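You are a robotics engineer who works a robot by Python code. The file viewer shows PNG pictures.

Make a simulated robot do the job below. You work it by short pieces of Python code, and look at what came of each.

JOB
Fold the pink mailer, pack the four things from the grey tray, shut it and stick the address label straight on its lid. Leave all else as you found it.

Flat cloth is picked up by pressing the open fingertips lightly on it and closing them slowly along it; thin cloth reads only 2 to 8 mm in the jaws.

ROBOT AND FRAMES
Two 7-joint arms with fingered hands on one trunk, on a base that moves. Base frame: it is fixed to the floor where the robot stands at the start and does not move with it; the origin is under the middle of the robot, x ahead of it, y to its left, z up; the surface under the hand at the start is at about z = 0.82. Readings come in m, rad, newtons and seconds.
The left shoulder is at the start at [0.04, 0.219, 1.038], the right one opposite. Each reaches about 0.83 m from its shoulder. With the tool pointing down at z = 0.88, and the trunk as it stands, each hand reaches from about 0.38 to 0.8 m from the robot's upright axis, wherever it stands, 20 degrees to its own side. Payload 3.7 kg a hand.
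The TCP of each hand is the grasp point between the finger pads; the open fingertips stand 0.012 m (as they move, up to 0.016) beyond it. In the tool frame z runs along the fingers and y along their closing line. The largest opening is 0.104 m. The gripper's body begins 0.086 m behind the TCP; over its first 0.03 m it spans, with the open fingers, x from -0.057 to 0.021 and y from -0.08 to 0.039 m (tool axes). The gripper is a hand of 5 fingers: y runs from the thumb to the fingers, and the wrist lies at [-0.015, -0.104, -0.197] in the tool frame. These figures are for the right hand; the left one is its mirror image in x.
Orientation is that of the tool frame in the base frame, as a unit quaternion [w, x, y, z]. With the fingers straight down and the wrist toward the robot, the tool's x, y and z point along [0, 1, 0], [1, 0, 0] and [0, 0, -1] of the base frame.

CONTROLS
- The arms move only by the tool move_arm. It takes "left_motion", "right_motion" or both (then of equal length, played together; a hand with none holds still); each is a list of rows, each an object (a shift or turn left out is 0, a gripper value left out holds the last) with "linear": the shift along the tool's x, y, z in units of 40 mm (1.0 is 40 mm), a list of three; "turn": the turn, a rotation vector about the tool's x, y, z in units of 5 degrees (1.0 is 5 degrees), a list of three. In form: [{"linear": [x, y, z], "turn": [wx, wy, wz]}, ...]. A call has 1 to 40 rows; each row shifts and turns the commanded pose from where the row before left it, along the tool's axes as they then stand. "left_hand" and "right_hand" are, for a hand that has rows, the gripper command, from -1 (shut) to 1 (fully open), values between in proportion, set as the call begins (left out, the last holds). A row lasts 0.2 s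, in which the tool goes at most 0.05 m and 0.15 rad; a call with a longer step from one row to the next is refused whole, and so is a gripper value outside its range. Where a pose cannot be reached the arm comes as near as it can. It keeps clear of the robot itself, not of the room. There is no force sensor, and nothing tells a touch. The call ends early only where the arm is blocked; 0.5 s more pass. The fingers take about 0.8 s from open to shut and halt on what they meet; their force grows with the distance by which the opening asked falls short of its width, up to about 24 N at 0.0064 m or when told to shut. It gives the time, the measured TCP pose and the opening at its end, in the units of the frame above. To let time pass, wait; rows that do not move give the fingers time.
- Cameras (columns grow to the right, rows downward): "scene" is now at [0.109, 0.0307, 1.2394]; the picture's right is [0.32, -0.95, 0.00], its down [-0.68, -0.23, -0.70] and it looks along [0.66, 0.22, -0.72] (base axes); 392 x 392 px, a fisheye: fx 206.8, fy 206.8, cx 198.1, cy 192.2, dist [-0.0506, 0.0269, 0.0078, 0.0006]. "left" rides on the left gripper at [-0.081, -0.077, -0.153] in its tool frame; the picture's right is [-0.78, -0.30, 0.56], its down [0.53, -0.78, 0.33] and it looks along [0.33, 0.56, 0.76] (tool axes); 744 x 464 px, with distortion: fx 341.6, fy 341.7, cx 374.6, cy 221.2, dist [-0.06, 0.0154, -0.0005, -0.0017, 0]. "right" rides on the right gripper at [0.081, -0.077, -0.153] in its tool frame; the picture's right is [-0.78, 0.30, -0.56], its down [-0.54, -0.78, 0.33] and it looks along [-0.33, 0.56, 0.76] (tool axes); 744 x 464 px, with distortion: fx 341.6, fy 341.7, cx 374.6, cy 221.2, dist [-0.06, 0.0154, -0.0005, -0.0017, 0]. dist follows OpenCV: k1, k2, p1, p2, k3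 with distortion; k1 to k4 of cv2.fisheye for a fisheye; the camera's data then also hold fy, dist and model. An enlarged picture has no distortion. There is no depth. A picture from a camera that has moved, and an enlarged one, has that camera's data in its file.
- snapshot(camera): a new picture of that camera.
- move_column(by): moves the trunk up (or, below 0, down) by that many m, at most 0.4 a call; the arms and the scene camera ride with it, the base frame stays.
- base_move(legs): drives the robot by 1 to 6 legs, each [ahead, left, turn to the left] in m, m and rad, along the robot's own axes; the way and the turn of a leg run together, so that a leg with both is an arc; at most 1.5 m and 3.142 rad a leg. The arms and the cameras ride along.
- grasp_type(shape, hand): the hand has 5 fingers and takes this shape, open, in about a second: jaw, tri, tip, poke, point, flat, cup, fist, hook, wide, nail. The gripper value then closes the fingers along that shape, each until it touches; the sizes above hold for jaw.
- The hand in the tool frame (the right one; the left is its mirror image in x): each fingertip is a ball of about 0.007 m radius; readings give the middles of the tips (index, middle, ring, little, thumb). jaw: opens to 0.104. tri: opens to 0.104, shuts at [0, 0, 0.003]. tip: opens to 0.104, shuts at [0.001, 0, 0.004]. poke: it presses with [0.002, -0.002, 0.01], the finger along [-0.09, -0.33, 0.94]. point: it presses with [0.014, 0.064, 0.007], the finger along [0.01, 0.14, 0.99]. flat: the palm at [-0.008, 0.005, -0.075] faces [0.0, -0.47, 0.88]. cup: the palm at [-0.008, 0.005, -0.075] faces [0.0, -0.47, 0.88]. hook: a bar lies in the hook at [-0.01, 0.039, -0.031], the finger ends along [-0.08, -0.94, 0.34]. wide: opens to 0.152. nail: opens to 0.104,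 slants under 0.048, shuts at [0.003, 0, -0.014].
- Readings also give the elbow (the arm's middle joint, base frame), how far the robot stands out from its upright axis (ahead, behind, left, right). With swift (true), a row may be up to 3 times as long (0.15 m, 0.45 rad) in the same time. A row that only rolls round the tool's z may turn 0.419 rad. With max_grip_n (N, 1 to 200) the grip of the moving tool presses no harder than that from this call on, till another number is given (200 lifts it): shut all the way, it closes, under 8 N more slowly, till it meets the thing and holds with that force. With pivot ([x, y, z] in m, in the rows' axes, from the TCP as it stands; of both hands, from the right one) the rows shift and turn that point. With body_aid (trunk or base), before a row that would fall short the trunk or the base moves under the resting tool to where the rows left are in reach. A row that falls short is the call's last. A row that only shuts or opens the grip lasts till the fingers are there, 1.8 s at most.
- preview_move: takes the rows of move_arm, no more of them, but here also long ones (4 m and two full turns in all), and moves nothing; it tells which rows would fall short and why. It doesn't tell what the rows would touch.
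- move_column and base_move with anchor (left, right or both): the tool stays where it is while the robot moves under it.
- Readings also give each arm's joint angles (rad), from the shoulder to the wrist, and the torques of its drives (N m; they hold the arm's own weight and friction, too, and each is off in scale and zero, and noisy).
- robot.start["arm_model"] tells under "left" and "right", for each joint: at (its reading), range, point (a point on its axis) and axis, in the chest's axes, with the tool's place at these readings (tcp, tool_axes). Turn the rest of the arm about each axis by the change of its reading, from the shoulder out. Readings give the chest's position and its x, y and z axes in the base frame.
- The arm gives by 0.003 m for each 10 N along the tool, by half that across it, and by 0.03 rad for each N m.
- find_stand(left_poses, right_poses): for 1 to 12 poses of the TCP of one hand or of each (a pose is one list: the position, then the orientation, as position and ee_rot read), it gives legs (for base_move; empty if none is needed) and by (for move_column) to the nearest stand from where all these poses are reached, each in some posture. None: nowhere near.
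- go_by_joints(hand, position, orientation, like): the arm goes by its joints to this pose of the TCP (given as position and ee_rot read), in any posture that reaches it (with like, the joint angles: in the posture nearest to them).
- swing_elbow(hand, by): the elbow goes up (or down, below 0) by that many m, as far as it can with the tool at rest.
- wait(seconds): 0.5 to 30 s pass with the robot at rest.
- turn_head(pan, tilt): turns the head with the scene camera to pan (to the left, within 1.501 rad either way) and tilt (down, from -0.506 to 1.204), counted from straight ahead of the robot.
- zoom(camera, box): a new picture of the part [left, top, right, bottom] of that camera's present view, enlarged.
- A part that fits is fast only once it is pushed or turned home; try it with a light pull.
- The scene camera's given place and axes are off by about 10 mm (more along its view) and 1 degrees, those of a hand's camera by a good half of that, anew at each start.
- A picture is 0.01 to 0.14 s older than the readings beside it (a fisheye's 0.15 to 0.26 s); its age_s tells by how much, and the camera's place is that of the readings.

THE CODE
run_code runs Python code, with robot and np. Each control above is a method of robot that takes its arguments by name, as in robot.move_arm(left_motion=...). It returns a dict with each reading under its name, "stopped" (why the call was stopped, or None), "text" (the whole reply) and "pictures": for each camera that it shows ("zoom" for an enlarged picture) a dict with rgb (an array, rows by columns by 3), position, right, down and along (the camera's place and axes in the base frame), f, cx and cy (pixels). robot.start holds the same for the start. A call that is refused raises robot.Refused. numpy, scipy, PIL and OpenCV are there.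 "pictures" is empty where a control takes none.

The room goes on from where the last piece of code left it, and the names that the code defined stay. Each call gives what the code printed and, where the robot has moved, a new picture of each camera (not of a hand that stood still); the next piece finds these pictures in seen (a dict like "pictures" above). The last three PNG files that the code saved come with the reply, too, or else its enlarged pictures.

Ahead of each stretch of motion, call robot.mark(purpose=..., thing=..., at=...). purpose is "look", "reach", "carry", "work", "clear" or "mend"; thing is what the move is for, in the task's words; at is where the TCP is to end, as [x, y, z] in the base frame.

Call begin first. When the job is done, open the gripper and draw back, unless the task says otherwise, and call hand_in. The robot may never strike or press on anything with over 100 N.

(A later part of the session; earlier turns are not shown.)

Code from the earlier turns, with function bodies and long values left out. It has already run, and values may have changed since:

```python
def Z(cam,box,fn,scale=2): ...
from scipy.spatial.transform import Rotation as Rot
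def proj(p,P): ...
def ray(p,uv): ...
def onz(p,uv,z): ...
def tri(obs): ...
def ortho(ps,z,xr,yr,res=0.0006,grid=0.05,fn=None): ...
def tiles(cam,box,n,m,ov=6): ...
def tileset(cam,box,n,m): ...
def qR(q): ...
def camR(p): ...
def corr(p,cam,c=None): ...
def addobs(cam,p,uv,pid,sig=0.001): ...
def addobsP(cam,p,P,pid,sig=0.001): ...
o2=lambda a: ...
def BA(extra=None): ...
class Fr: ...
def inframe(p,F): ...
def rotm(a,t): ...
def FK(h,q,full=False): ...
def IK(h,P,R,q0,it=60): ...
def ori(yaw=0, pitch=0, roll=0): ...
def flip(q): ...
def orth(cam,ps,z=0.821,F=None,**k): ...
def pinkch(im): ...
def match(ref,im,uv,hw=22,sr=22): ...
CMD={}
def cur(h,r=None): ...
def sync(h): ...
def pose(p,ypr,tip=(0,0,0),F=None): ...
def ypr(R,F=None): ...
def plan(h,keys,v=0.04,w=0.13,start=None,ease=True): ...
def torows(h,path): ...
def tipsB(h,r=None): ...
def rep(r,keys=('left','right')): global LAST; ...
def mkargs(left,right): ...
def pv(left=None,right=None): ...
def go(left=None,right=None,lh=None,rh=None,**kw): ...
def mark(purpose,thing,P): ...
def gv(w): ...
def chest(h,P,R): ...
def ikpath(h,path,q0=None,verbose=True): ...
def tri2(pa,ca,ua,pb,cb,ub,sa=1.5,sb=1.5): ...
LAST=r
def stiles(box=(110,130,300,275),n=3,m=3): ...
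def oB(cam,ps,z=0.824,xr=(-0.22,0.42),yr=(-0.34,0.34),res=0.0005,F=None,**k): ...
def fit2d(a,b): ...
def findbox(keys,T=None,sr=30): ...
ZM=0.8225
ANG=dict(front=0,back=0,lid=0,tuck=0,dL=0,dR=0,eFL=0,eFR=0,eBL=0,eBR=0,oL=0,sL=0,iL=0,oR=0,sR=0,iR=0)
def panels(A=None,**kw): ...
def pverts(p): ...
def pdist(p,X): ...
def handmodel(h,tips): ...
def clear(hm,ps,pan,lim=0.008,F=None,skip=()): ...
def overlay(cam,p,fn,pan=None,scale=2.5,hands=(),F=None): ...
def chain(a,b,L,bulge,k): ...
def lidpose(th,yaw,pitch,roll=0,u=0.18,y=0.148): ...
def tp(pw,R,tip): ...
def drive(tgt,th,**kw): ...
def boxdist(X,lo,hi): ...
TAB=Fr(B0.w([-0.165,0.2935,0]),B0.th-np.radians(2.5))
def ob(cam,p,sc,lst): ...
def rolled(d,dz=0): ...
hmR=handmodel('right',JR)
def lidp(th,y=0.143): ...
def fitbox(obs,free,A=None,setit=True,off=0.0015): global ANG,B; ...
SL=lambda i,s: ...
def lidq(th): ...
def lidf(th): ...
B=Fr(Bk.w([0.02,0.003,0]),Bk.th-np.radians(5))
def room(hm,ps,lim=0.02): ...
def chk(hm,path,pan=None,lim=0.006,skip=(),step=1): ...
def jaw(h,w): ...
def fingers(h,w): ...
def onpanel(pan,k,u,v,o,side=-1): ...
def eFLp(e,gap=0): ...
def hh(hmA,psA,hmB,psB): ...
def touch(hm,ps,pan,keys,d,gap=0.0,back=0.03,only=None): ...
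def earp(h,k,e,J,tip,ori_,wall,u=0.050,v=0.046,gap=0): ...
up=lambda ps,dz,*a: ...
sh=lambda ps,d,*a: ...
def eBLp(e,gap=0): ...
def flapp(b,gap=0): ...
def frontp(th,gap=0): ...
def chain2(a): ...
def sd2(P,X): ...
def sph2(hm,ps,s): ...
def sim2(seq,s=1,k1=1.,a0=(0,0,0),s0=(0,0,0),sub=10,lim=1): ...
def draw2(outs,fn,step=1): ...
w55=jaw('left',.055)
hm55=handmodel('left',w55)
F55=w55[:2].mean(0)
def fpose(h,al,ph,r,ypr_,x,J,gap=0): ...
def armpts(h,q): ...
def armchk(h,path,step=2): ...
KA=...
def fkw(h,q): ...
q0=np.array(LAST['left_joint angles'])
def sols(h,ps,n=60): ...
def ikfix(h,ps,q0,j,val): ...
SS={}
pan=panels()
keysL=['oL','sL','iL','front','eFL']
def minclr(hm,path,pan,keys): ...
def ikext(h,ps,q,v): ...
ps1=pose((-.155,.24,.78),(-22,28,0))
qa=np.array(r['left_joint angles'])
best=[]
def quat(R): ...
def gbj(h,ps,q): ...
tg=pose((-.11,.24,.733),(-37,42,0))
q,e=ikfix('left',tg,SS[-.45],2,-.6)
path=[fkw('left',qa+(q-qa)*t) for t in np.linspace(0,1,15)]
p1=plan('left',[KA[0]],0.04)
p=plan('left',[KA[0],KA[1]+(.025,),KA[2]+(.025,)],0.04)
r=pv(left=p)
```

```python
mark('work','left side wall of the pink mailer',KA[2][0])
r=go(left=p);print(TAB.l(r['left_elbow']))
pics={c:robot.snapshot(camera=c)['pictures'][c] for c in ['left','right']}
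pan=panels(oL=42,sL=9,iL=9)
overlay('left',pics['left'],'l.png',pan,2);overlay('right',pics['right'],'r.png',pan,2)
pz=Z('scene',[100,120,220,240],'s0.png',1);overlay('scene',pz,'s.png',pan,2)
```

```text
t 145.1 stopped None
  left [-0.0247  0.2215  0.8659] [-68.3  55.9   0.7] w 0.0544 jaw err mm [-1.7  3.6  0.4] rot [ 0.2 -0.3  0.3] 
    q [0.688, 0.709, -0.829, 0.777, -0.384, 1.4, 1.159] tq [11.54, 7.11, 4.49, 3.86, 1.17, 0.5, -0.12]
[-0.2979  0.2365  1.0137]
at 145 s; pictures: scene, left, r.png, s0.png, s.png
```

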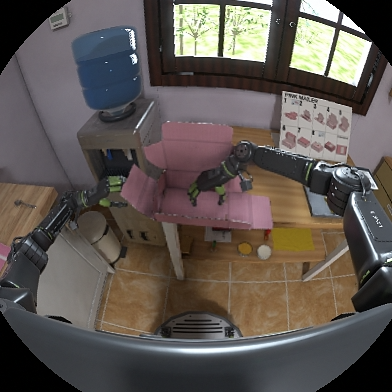

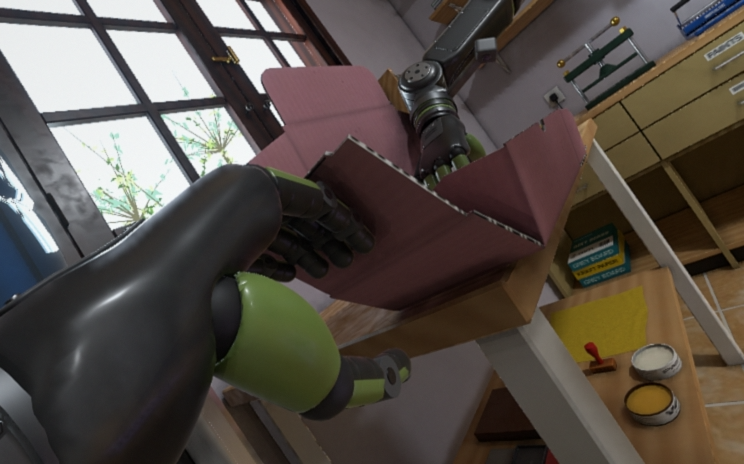

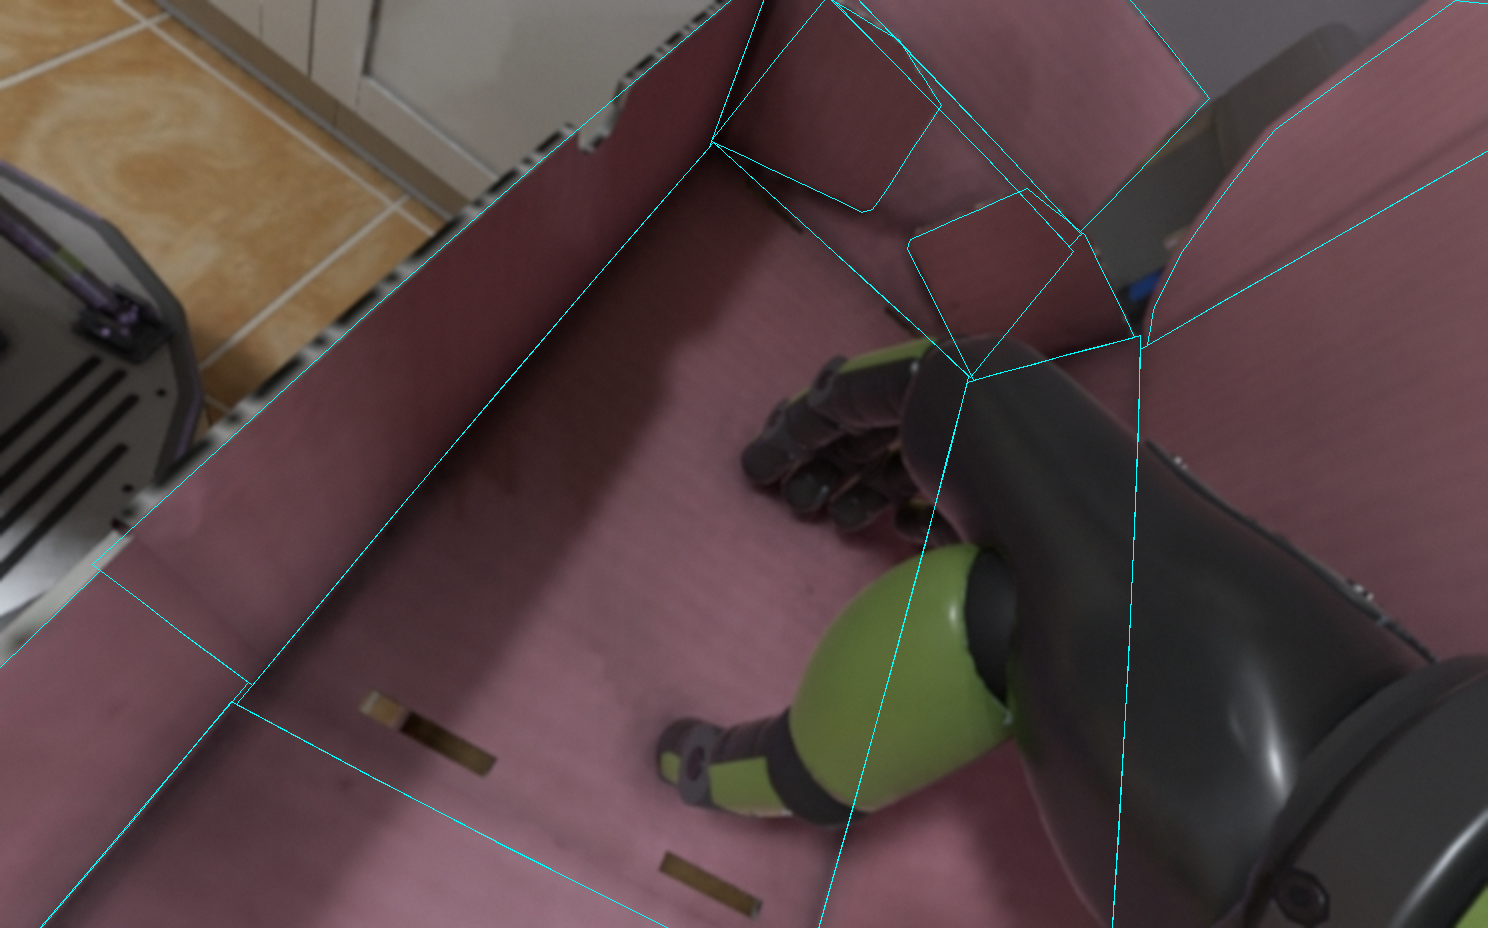

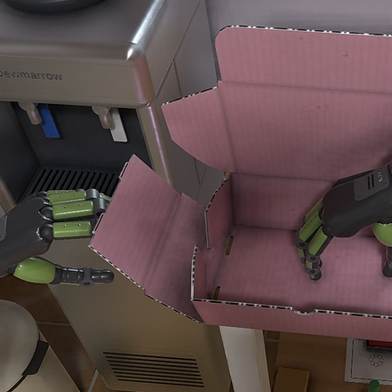

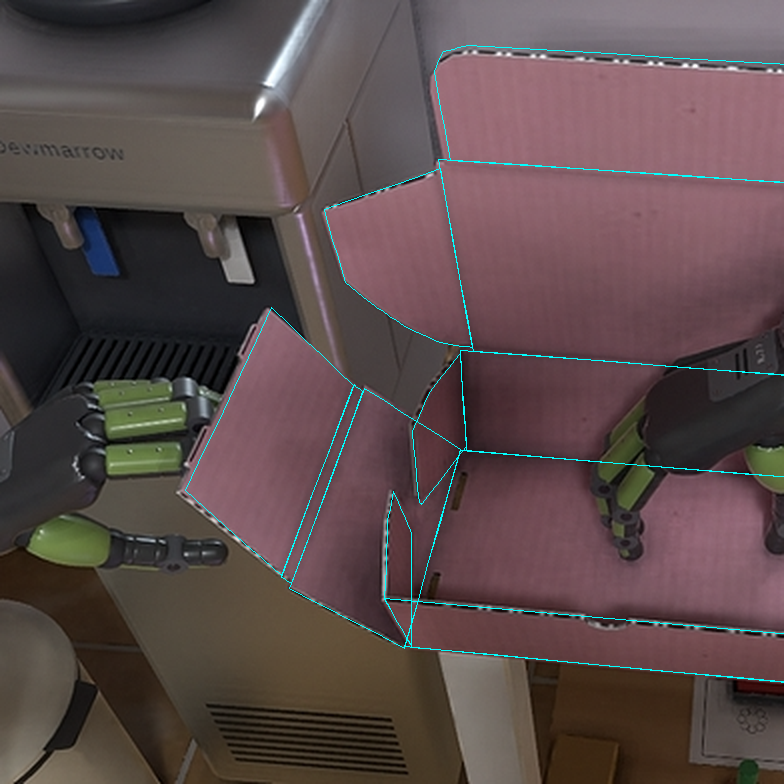

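```python
def thp(h,y,z,pit,w,x=-.003):
    s=1 if h=='left' else -1;J=jaw(h,w);return pose((x,s*y,z),(-90*s,pit,0),J[4])
KB=[fpose('left',62,25,.027,(-82,55,0),-.004,w55),thp('left',.147,.872,54,.055),thp('left',.1265,.873,52,.055),thp('left',.1255,.872,40,.055),thp('left',.1255,.869,28,.055)]
for k in KB: print(B.l(k[0]),'finger',B.l(k[0]+k[1]@F55),'thumb',B.l(k[0]+k[1]@w55[4]))
pB=plan('left',KB,0.016,0.09);print(len(pB))
KC=[(.055,thp('left',.1255,.865,17,.055)),(.042,thp('left',.1255,.859,10,.042)),(.028,thp('left',.1255,.853,6,.028)),(.018,thp('left',.1255,.851,5,.018)),(.011,thp('left',.1255,.850,5,.011))]
seq=[(hm55,p) for p in [CMD['left']]+pB]+[(handmodel('left',jaw('left',w)),ps) for w,ps in KC]
for k1 in (.7,1,1.6):
    o=sim2(seq,1,k1,a0=(42,9,9));print(k1,[tuple(np.round(x[0]).astype(int).tolist()) for x in o]);
    if k1==1: draw2(o,'sim%s.png'%k1)
ikpath('left',pB+[k for w,k in KC])
print([hh(hm,ps,hmR,cur('right')) for hm,ps in seq[::2]])
for hm,ps in seq: 
    s=clear(hm,ps,panels(oL=90,sL=90,iL=90,eFL=90,eBL=90),.012,skip=('oL','sL','iL'))+room(hm,ps)
    if s: print(s)
```

```text
[-0.0098  0.1869  0.8942] finger [-0.004   0.1638  0.9197] thumb [-0.0122  0.2042  0.8631]
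[-0.003   0.1289  0.9028] finger [-0.0005  0.1048  0.9279] thumb [-0.003  0.147  0.872]
[-0.003   0.1074  0.9031] finger [-0.0005  0.0824  0.9274] thumb [-0.003   0.1265  0.873 ]
[-0.003   0.1005  0.8975] finger [-0.0005  0.0711  0.916 ] thumb [-0.003   0.1255  0.872 ]
[-0.003   0.0958  0.8887] finger [-0.0005  0.0631  0.9007] thumb [-0.003   0.1255  0.869 ]
14
0.7 [(40, 13, 10), (43, 17, 13), (47, 22, 17), (50, 29, 23), (50, 36, 30), (48, 44, 39), (51, 47, 43), (64, 44, 40), (80, 38, 34), (90, 34, 31), (90, 38, 33), (90, 43, 37), (90, 46, 41), (90, 50, 45), (90, 52, 47), (90, 59, 55), (90, 70, 66), (90, 83, 72), (90, 91, 76), (90, 97, 79)]
1 [(41, 11, 10), (45, 12, 10), (51, 14, 12), (57, 17, 13), (63, 20, 15), (70, 23, 18), (77, 25, 20), (84, 27, 22), (89, 32, 26), (90, 35, 30), (90, 38, 33), (90, 43, 37), (90, 46, 41), (90, 50, 45), (90, 52, 47), (90, 59, 55), (90, 70, 66), (90, 83, 72), (90, 91, 76), (89, 97, 79)]
1.6 [(42, 9, 9), (46, 10, 9), (54, 10, 9), (61, 11, 9), (67, 12, 10), (75, 13, 11), (84, 14, 11), (92, 14, 11), (94, 26, 20), (93, 32, 26), (93, 36, 30), (93, 41, 35), (92, 45, 39), (92, 49, 44), (91, 51, 46), (90, 59, 55), (90, 70, 66), (90, 83, 72), (89, 91, 76), (89, 98, 79)]
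left 0.55(j6) 0.45(j6) 0.33(j6) 0.26(j6) 0.24(j6) 0.21(j4) 0.13(j4) 0.33(j6) 0.43(j6) 0.53(j6) 0.61(j6) 0.68(j6) 0.74(j6) 0.76(j6) 0.86(j6) 0.88(j6) 0.88(j6) 0.87(j6) 0.86(j6)
['index/middleP:174', 'index/middleP:161', 'middle/middleP:139', 'middle/middleP:111', 'middle/middleP:81', 'middle/middleP:65', 'middle/middleP:53', 'middle/middleP:44', 'middleM/middleP:35', 'middleP/middleP:50']
thumb/eFL:9
thumb/eFL:8
thumb/eFL:8
thumb/eFL:8
thumb/eFL:8
thumb/eFL:8
thumb/eFL:7
thumb/eFL:7 thumb/eBL:11
thumb/eFL:6 thumb/eBL:10
thumb/eFL:6 thumb/eBL:9 index/eFL:12
index/eFL:5 middle/eBL:5 thumb/eFL:6 ring/eBL:6 little/eBL:6 thumb/eBL:9 littleM/eBL:10
at 145 s; pictures: sim1.png
```

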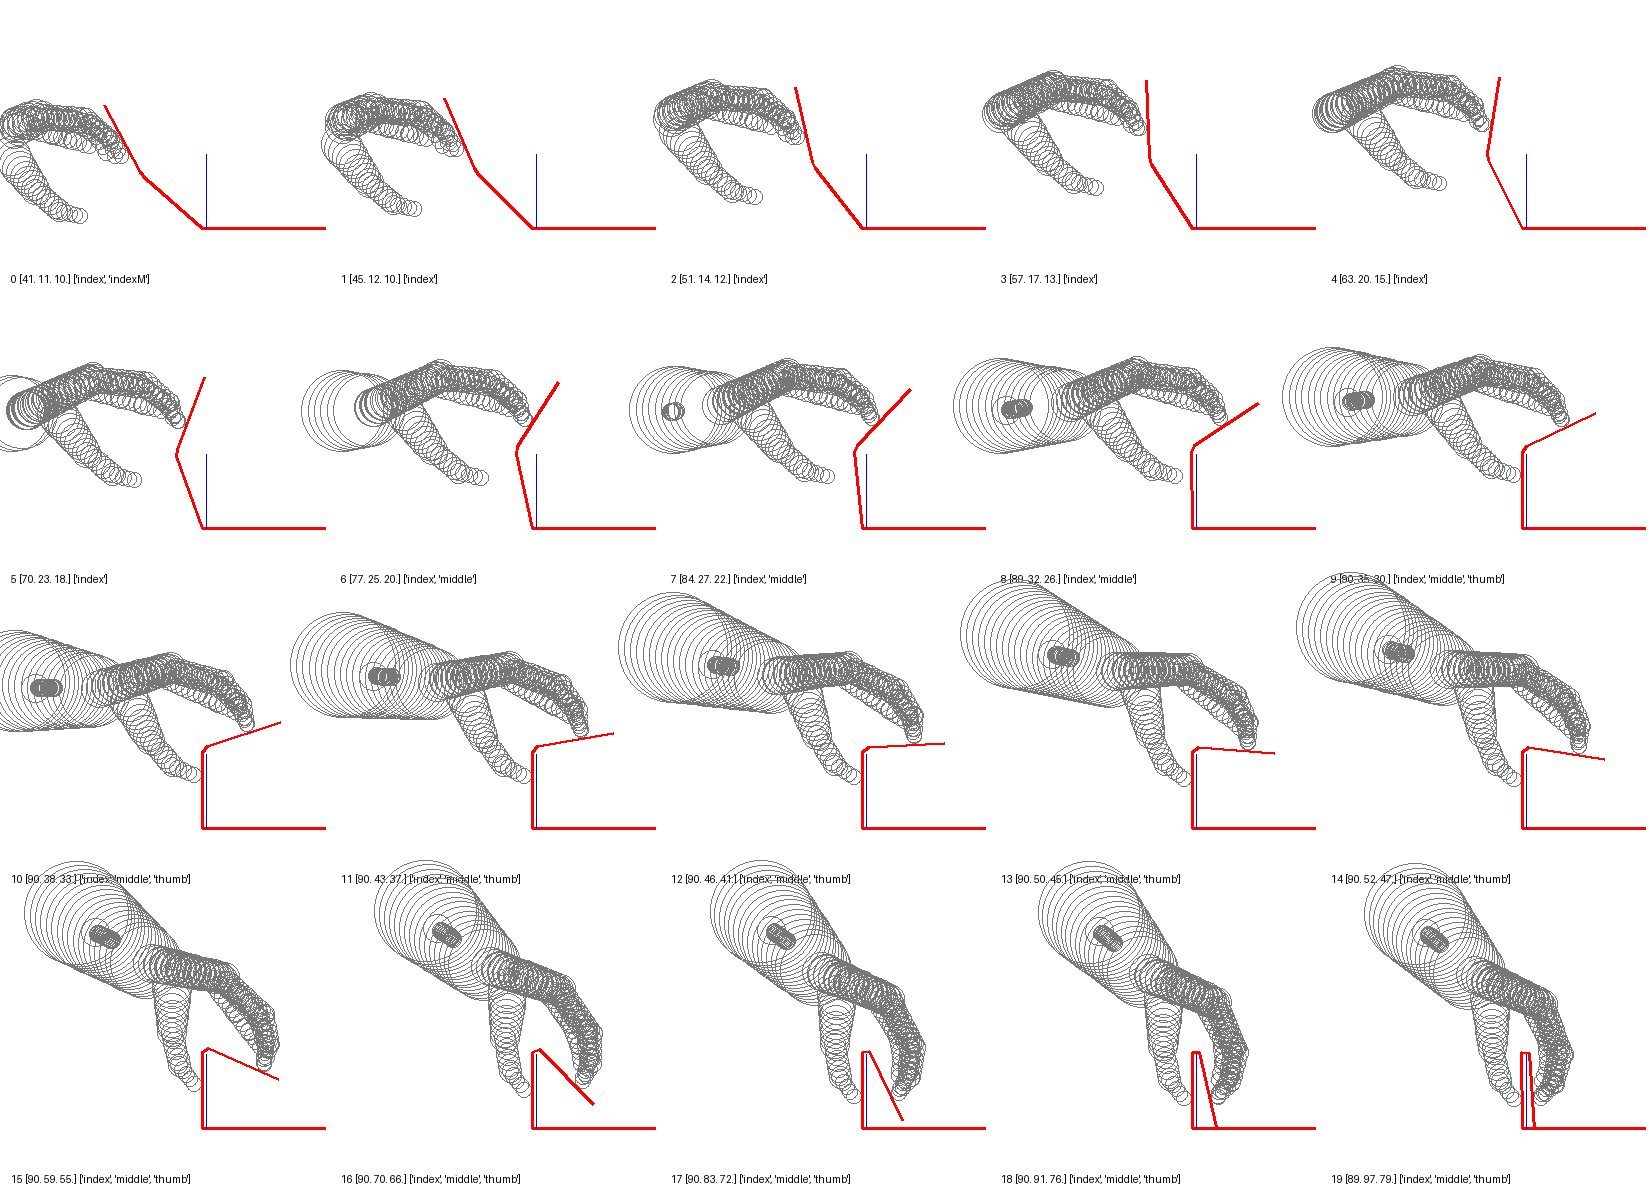

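```python
def thp(h,y,z,pit,w,x=-.003,yaw=90):
    s=1 if h=='left' else -1;J=jaw(h,w);return pose((x,s*y,z),(-yaw*s,pit,0),J[4])
KB=[fpose('left',62,25,.027,(-76,54,0),-.010,w55),thp('left',.147,.873,52,.055,-.016,80),thp('left',.1265,.873,50,.055,-.012,84),thp('left',.1255,.872,40,.055,-.007,88),thp('left',.1255,.869,28,.055,-.005)]
pB=plan('left',KB[:3],0.016,0.09);ikpath('left',pB);r=robot.preview_move(**mkargs(pB,None));print(r['text'][:100])
mark('work','left side wall of the pink mailer',KB[2][0])
r=go(left=pB);print(tipsB('left'))
pics={c:robot.snapshot(camera=c)['pictures'][c] for c in ['left','right']}
pan=panels(oL=89,sL=34,iL=30,eFL=90,eBL=90)
overlay('right',pics['right'],'r.png',pan,2)
pz=Z('scene',[120,120,220,230],'s0.png',1);overlay('scene',pz,'s.png',pan,2.5)
```

```text
left 0.59(j6) 0.58(j6) 0.57(j6) 0.59(j6) 0.62(j6) 0.66(j6) 0.68(j6) 0.67(j6) 0.66(j6)
every row is in reach
left fingertips at the last pose, as now bent (base frame): [[0.187, 0.618, 0.
t 147.4 stopped None
  left [-0.0112  0.1076  0.9042] [-84.4  50.5   0.5] w 0.055 jaw err mm [-1.3  1.1  1.8] rot [-0.4 -0.4  0. ] 
    q [0.878, 0.579, -0.977, 0.885, -0.543, 1.368, 1.335] tq [12.92, 3.33, 4.26, 3.96, 0.84, 0.14, -0.17]
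[[-0.0148  0.0801  0.9295]
 [ 0.0031  0.0838  0.9286]
 [ 0.019   0.0881  0.9308]
 [ 0.0319  0.0976  0.9409]
 [-0.0133  0.1279  0.8749]]
at 147 s; pictures: scene, left, r.png, s0.png, s.png
```

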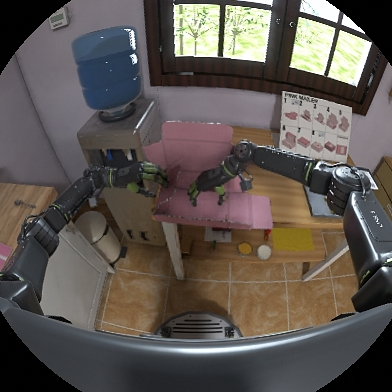

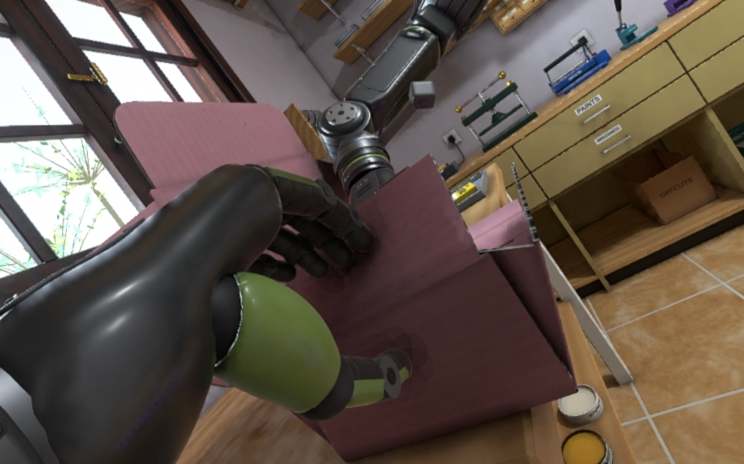

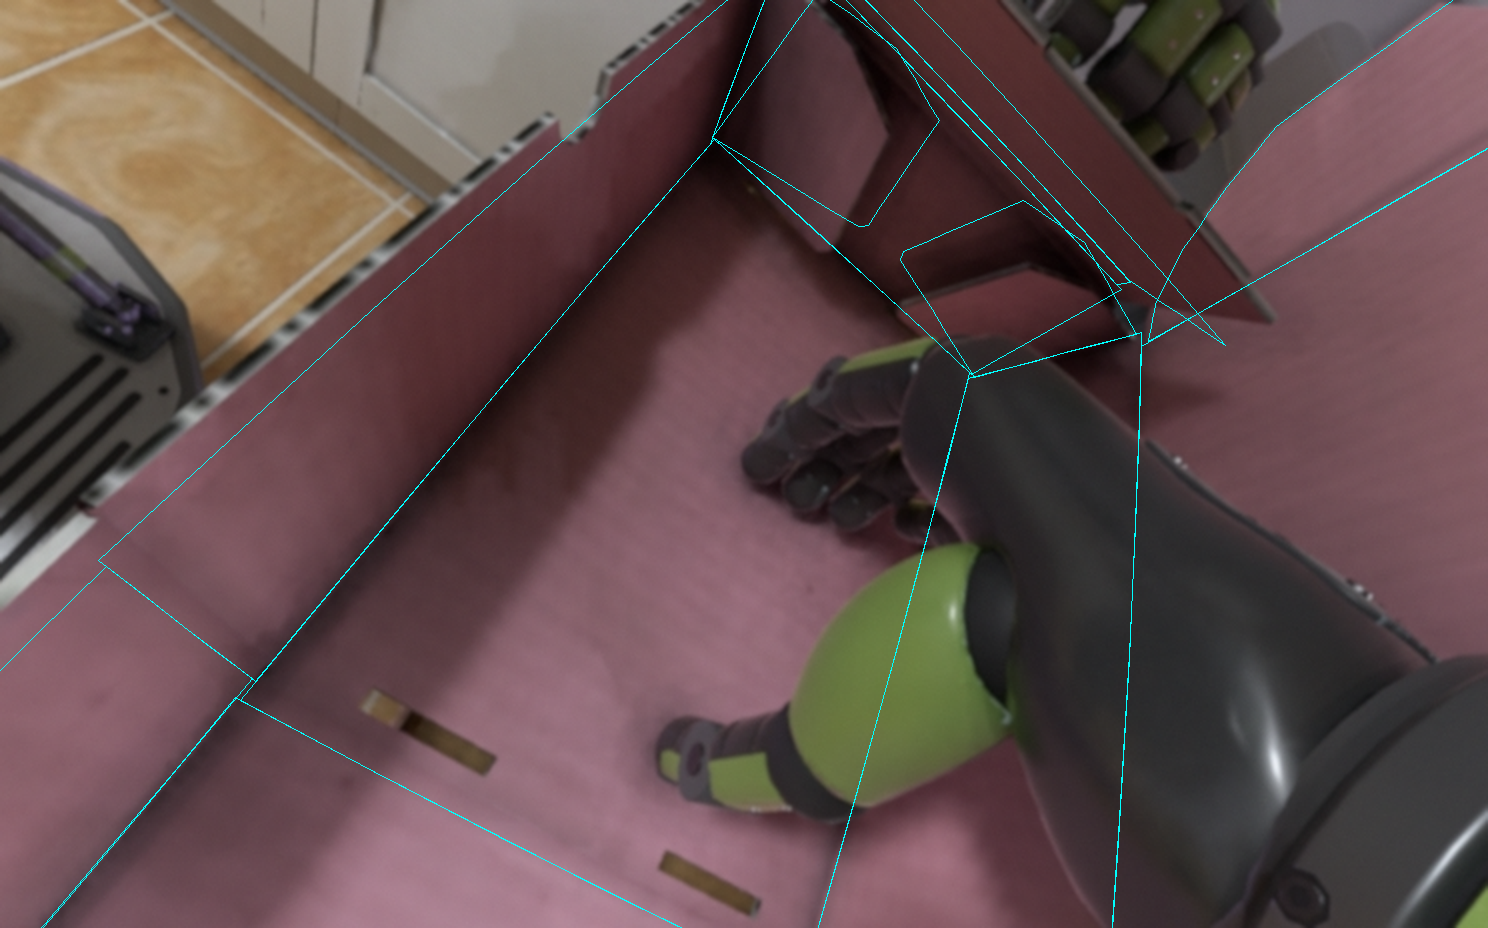

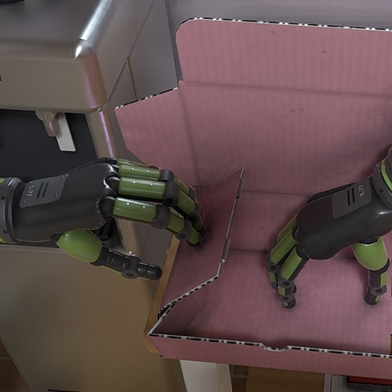

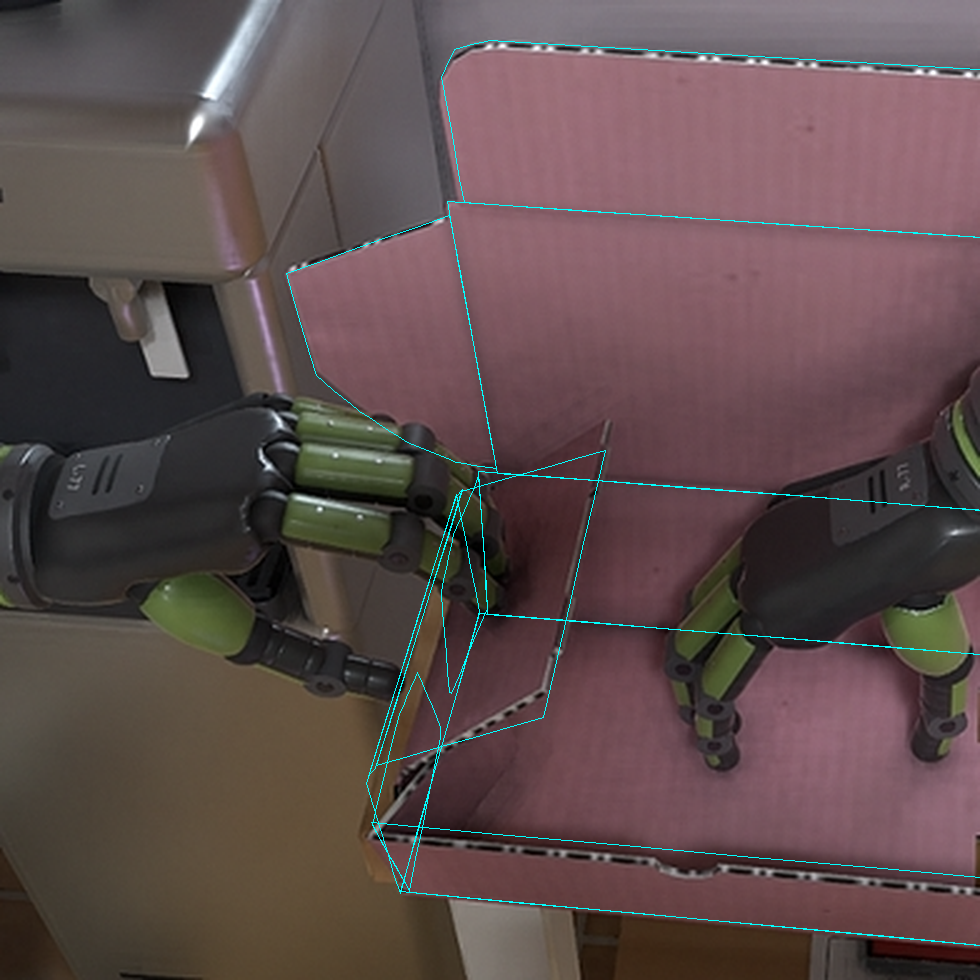

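```python
ANG.update(oL=100,sL=25,iL=22,eFL=115,eBL=115,front=73)
obs=ob('right',pics['right'],2,[((1273,321),'iL',(.070,.068,0)),((1027,262),'eBL',(.045,.067,0)),((898,305),'eBL',(.069,.055,0)),((888,133),'eFL',(.069,.055,0)),((830,250),'eFL',(.069,.006,0)),((85,505),'front',(.072,-.113,0))])
obs+=ob('scene',pz,2.5,[((608,421),'iL',(.070,.068,0)),((545,690),'iL',(.070,-.068,0)),((372,835),'front',(.072,.113,0))])
obs+=ob('left',pics['left'],1,[((431,155),'iL',(.070,-.068,0)),((486,254),'oL',(.0725,-.075,0)),((577,390),'oL',(0,-.075,0)),((347,461),'oL',(0,.075,0))])
fitbox(obs,['oL','sL','iL','eFL','eBL','front','x','y','th'],setit=False)
fitbox(obs,['oL','iL','eFL','eBL','front'])
pan=panels();T=tipsB('left')
for t in T[:3]: d=t-pan['iL'][0];print('r',d@pan['iL'][1],'off',d@pan['iL'][3])
overlay('left',pics['left'],'l.png',pan,2);overlay('right',pics['right'],'r.png',pan,2)
```

```text
{'oL': 97.4, 'sL': 36.3, 'iL': 4.0, 'eFL': 117.4, 'eBL': 111.9, 'front': 73.6, 'x': -1.7, 'y': -0.3, 'th': -0.3} res [ 1.3 18.8 42.2  1.   0.8  4.   1.9  2.1  1.7  0.9  1.5  1.1  1.8]
{'oL': 97.7, 'iL': 16.3, 'eFL': 118.6, 'eBL': 111.4, 'front': 72.6} res [ 1.8 19.6 43.   0.7  0.8  4.2  1.3  1.   1.7  0.9  0.5  0.7  2.6]
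r 0.0369157155973093 off -0.006714686826204217
r 0.03346633862458225 off -0.008406876041949708
r 0.03171783012935976 off -0.012841316978963816
at 147 s; pictures: l.png, r.png
```

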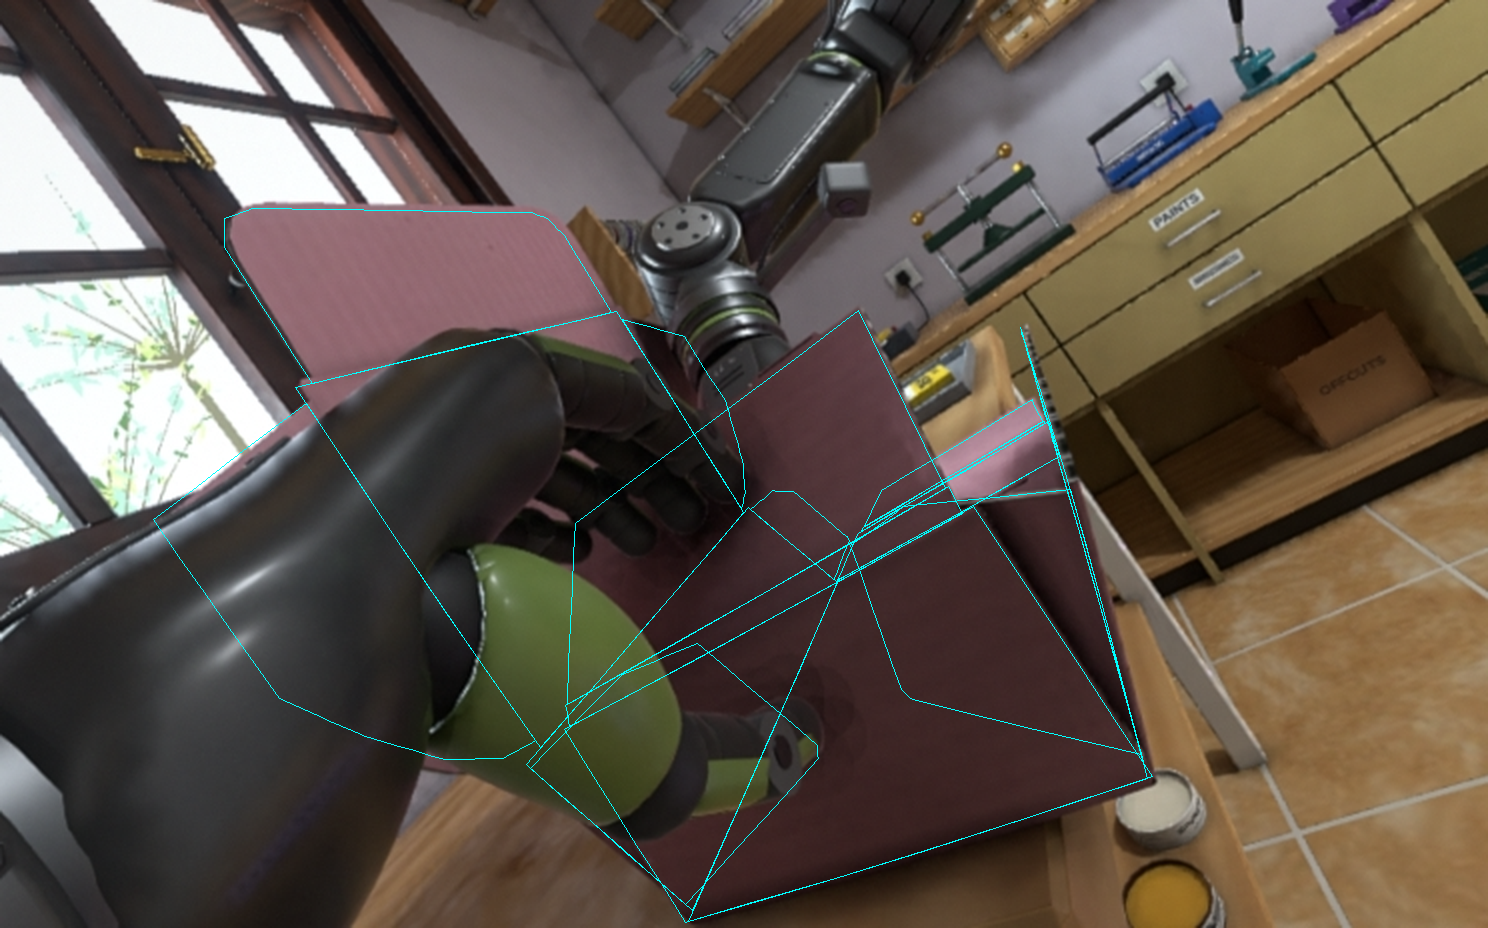

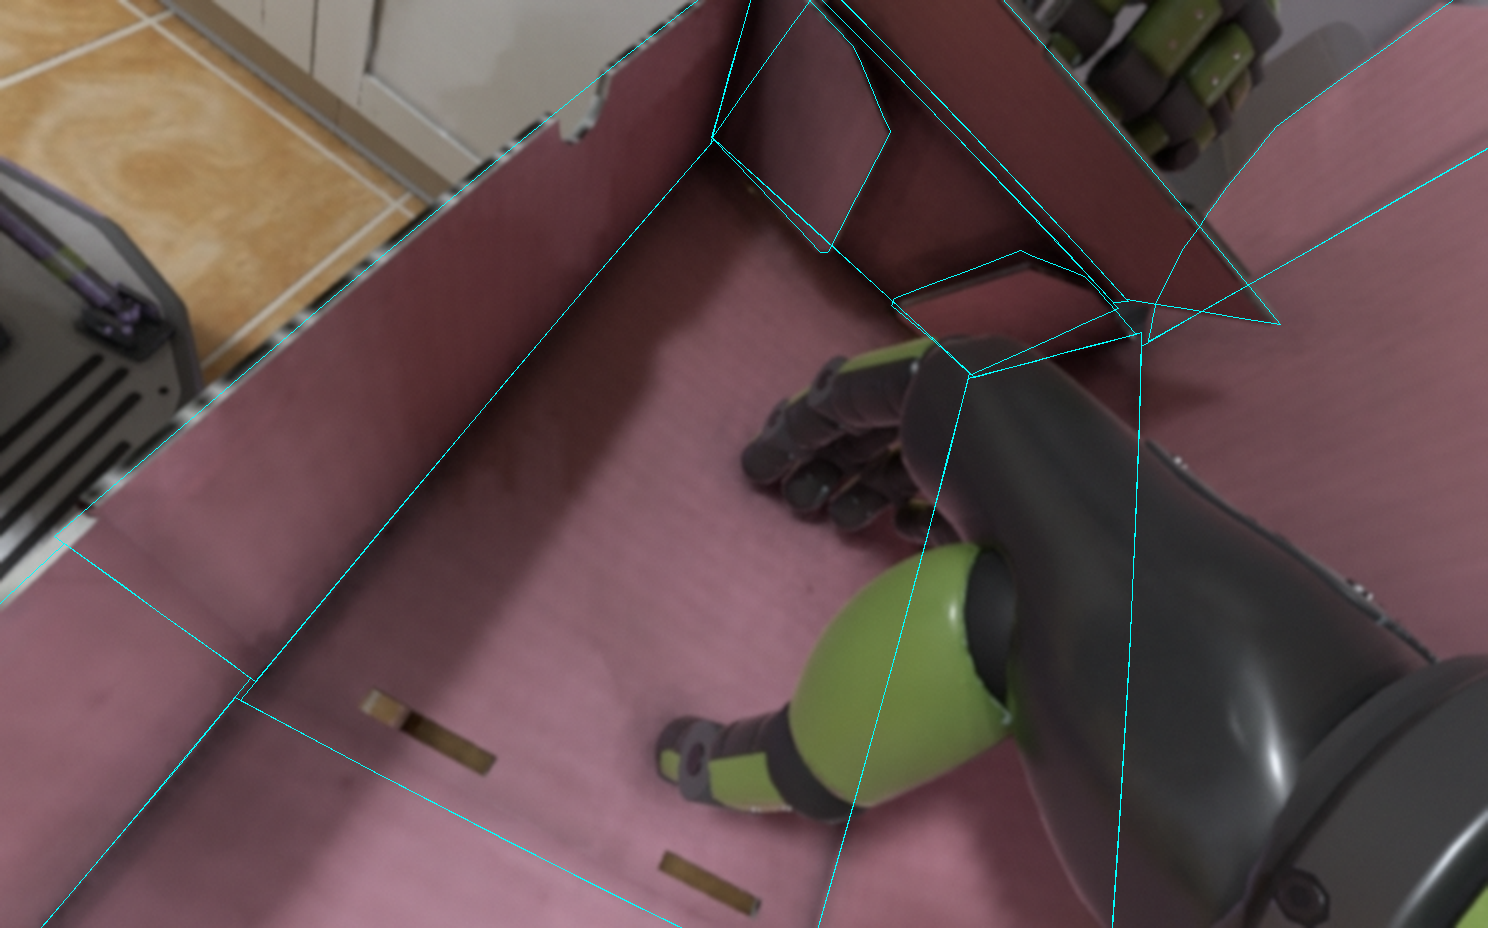

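```python
def arcp(h,al,ph,r,w,ty=.1262,x=0.0,yaw=90,pit=None):
    s=1 if h=='left' else -1;a=np.radians([al,al+ph*.54,al+ph]);P=np.array([.117,ZM])+.0725*np.array([np.cos(a[0]),np.sin(a[0])])+.007*np.array([np.cos(a[1]),np.sin(a[1])])+r*np.array([np.cos(a[2]),np.sin(a[2])])+.0080*np.array([np.sin(a[2]),-np.cos(a[2])])
    J=jaw(h,w);F=J[:2].mean(0)
    if pit is None:
        from scipy.optimize import brentq
        f=lambda p:P[0]+s*(ori(-yaw*s,p,0)@(J[4]-F))[1]-ty
        pit=brentq(f,2,80) if f(2)>0 else 2
    ps=pose((x,s*P[0],P[1]),(-yaw*s,pit,0),F);print('ph',ph,'finger',np.round(P,4),'pitch',round(pit,1),'thumb',B.l(ps[0]+ps[1]@J[4]));return ps
off=lambda ps:sh(ps,(0.001,-0.0005,-0.0015))
KB=[off(arcp('left',90,66,.036,.055,x=-.003,yaw=87,pit=49)),off(arcp('left',89,88,.038,.055,x=-.002,yaw=89)),off(arcp('left',89,108,.041,.055,x=-.002))]
pB=plan('left',KB,0.009,0.07);ikpath('left',pB)
r=go(left=pB);print(tipsB('left'))
pics={c:robot.snapshot(camera=c)['pictures'][c] for c in ['left','right']}
pan=panels(oL=89,sL=58,iL=50,eFL=90,eBL=90)
overlay('left',pics['left'],'l.png',pan,2);overlay('right',pics['right'],'r.png',pan,2)
pz=Z('scene',[130,150,210,230],'s.png',2.5)
```

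```text
ph 66 finger [0.0833 0.9226] pitch 49 thumb [-0.0079  0.13    0.8706]
ph 88 finger [0.0757 0.9098] pitch 44.8 thumb [-0.0054  0.1262  0.8614]
ph 108 finger [0.0708 0.8944] pitch 38.8 thumb [-0.0045  0.1262  0.8516]
left 0.57(j6) 0.53(j6) 0.54(j6) 0.58(j6) 0.59(j6)
t 148.9 stopped None
  left [-0.0042  0.1062  0.889 ] [-90.9  40.9   1.4] w 0.0577 jaw err mm [-0.7  6.  14. ] rot [-2.2 -1.1 -0. ] 
    q [1.002, 0.494, -1.079, 0.733, -0.668, 1.454, 1.333] tq [5.08, -0.66, -2.3, 1.17, -3.16, -1.66, -0.42]
[[-0.0108  0.0754  0.9094]
 [ 0.0064  0.0757  0.9115]
 [ 0.0235  0.0795  0.9118]
 [ 0.0372  0.0859  0.9233]
 [-0.0039  0.1312  0.8635]]
at 149 s; pictures: scene, left, l.png, r.png, s.png
```

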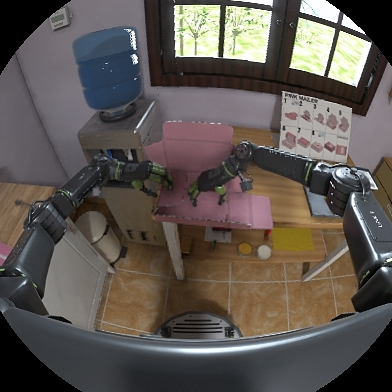

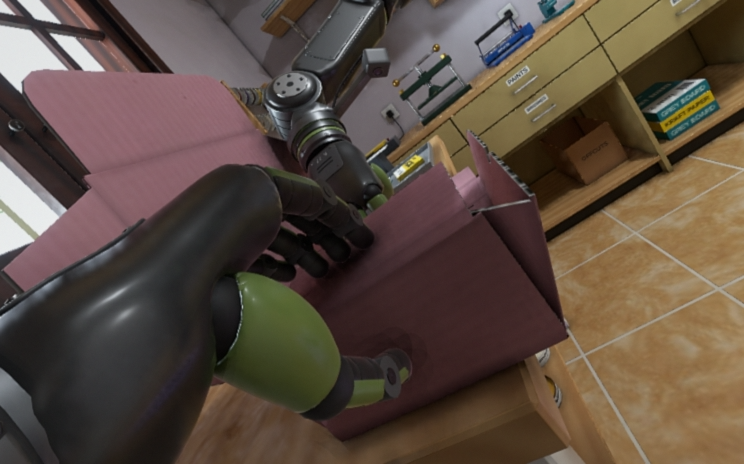

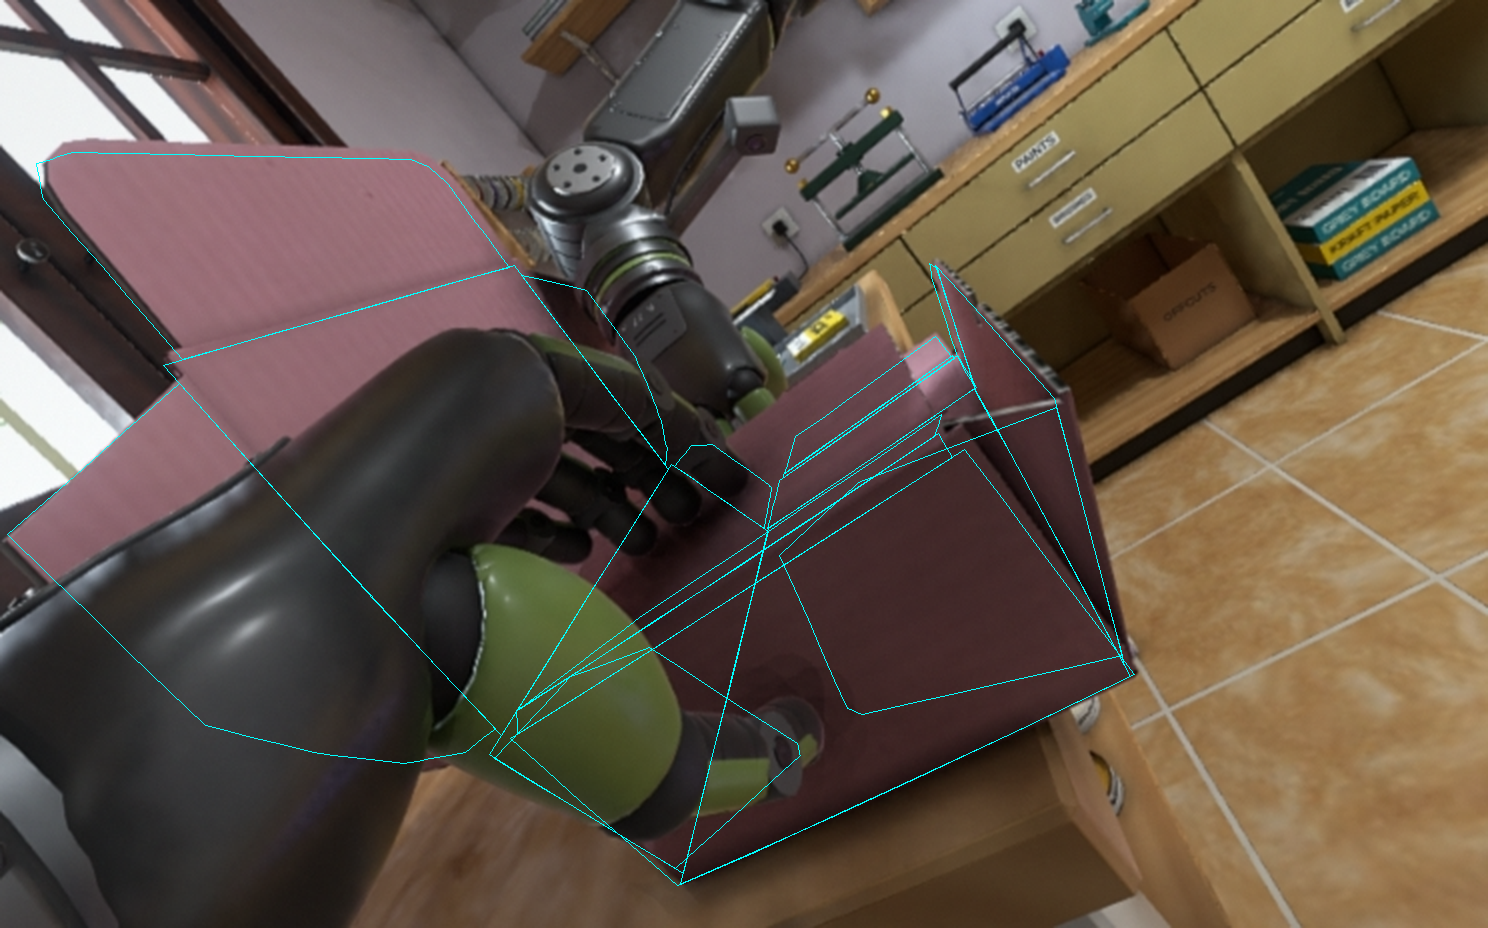

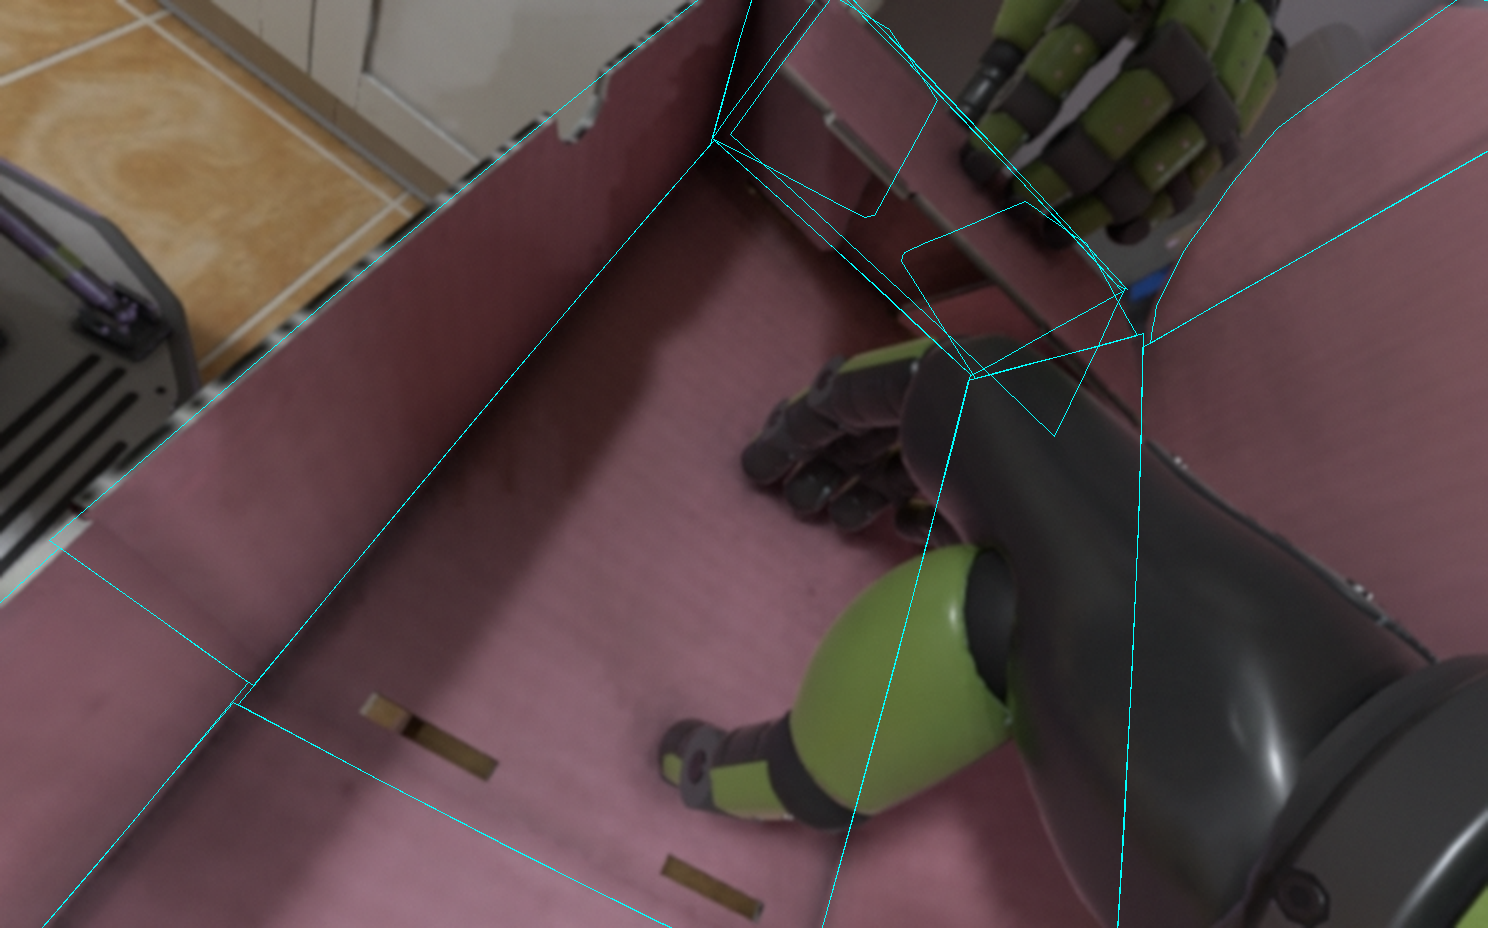

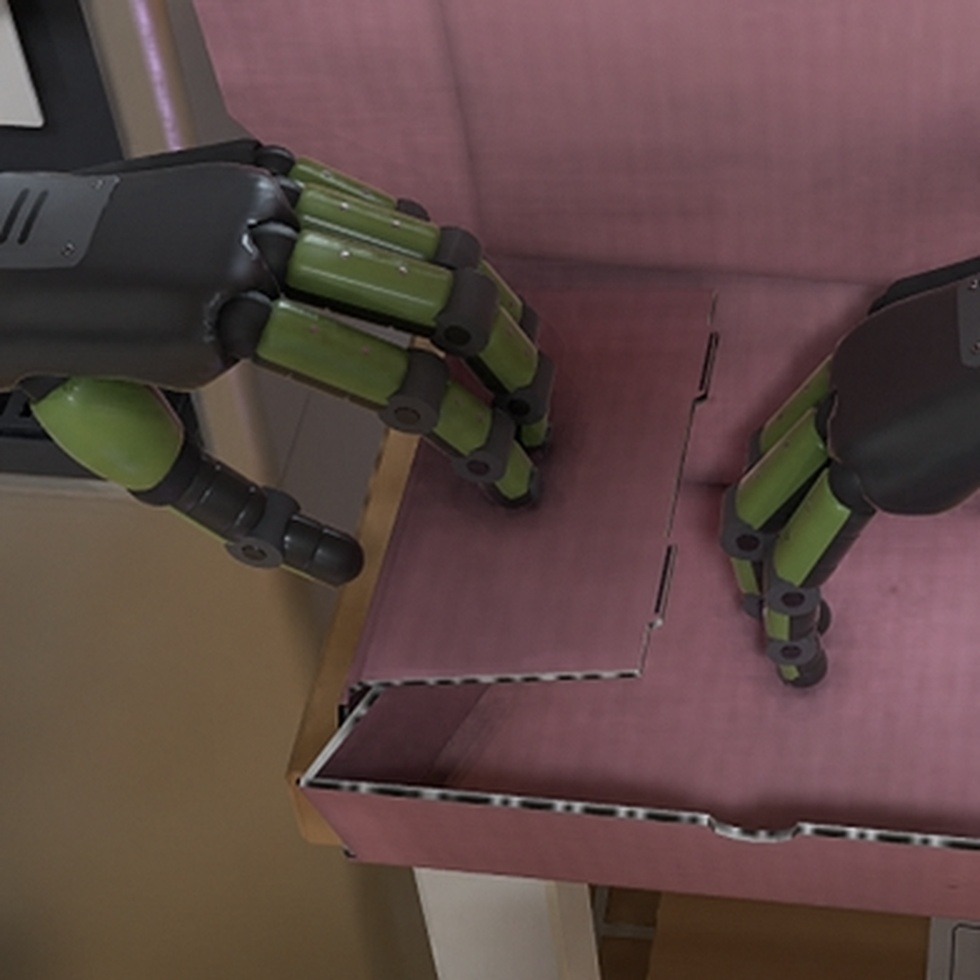

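```python
ANG.update(oL=97,sL=40,iL=36,front=72,back=73,lid=22)
pz=Z('scene',[150,115,280,245],'s0.png',1);overlay('scene',pz,'s.png',panels(),3.5)
rep(LAST)
```

```text
t 148.9 stopped None
  left [-0.0042  0.1062  0.889 ] [-90.9  40.9   1.4] w 0.0577 jaw err mm [-0.7  6.  14. ] rot [-2.2 -1.1 -0. ] 
    q [1.002, 0.494, -1.079, 0.733, -0.668, 1.454, 1.333] tq [5.08, -0.66, -2.3, 1.17, -3.16, -1.66, -0.42]
  right [ 0.0083 -0.0431  0.8341] [95.9  0.6  1.4] w 0.0677 jaw err mm [0.6 3.1 8.4] rot [ 0.2 -0.6 -0.2] 
    q [1.314, 0.372, -1.688, 1.094, 2.073, -0.904, -1.107] tq [10.33, 0.08, 3.0, 1.0, -0.02, -0.15, 0.08]
at 149 s; pictures: s0.png, s.png
```

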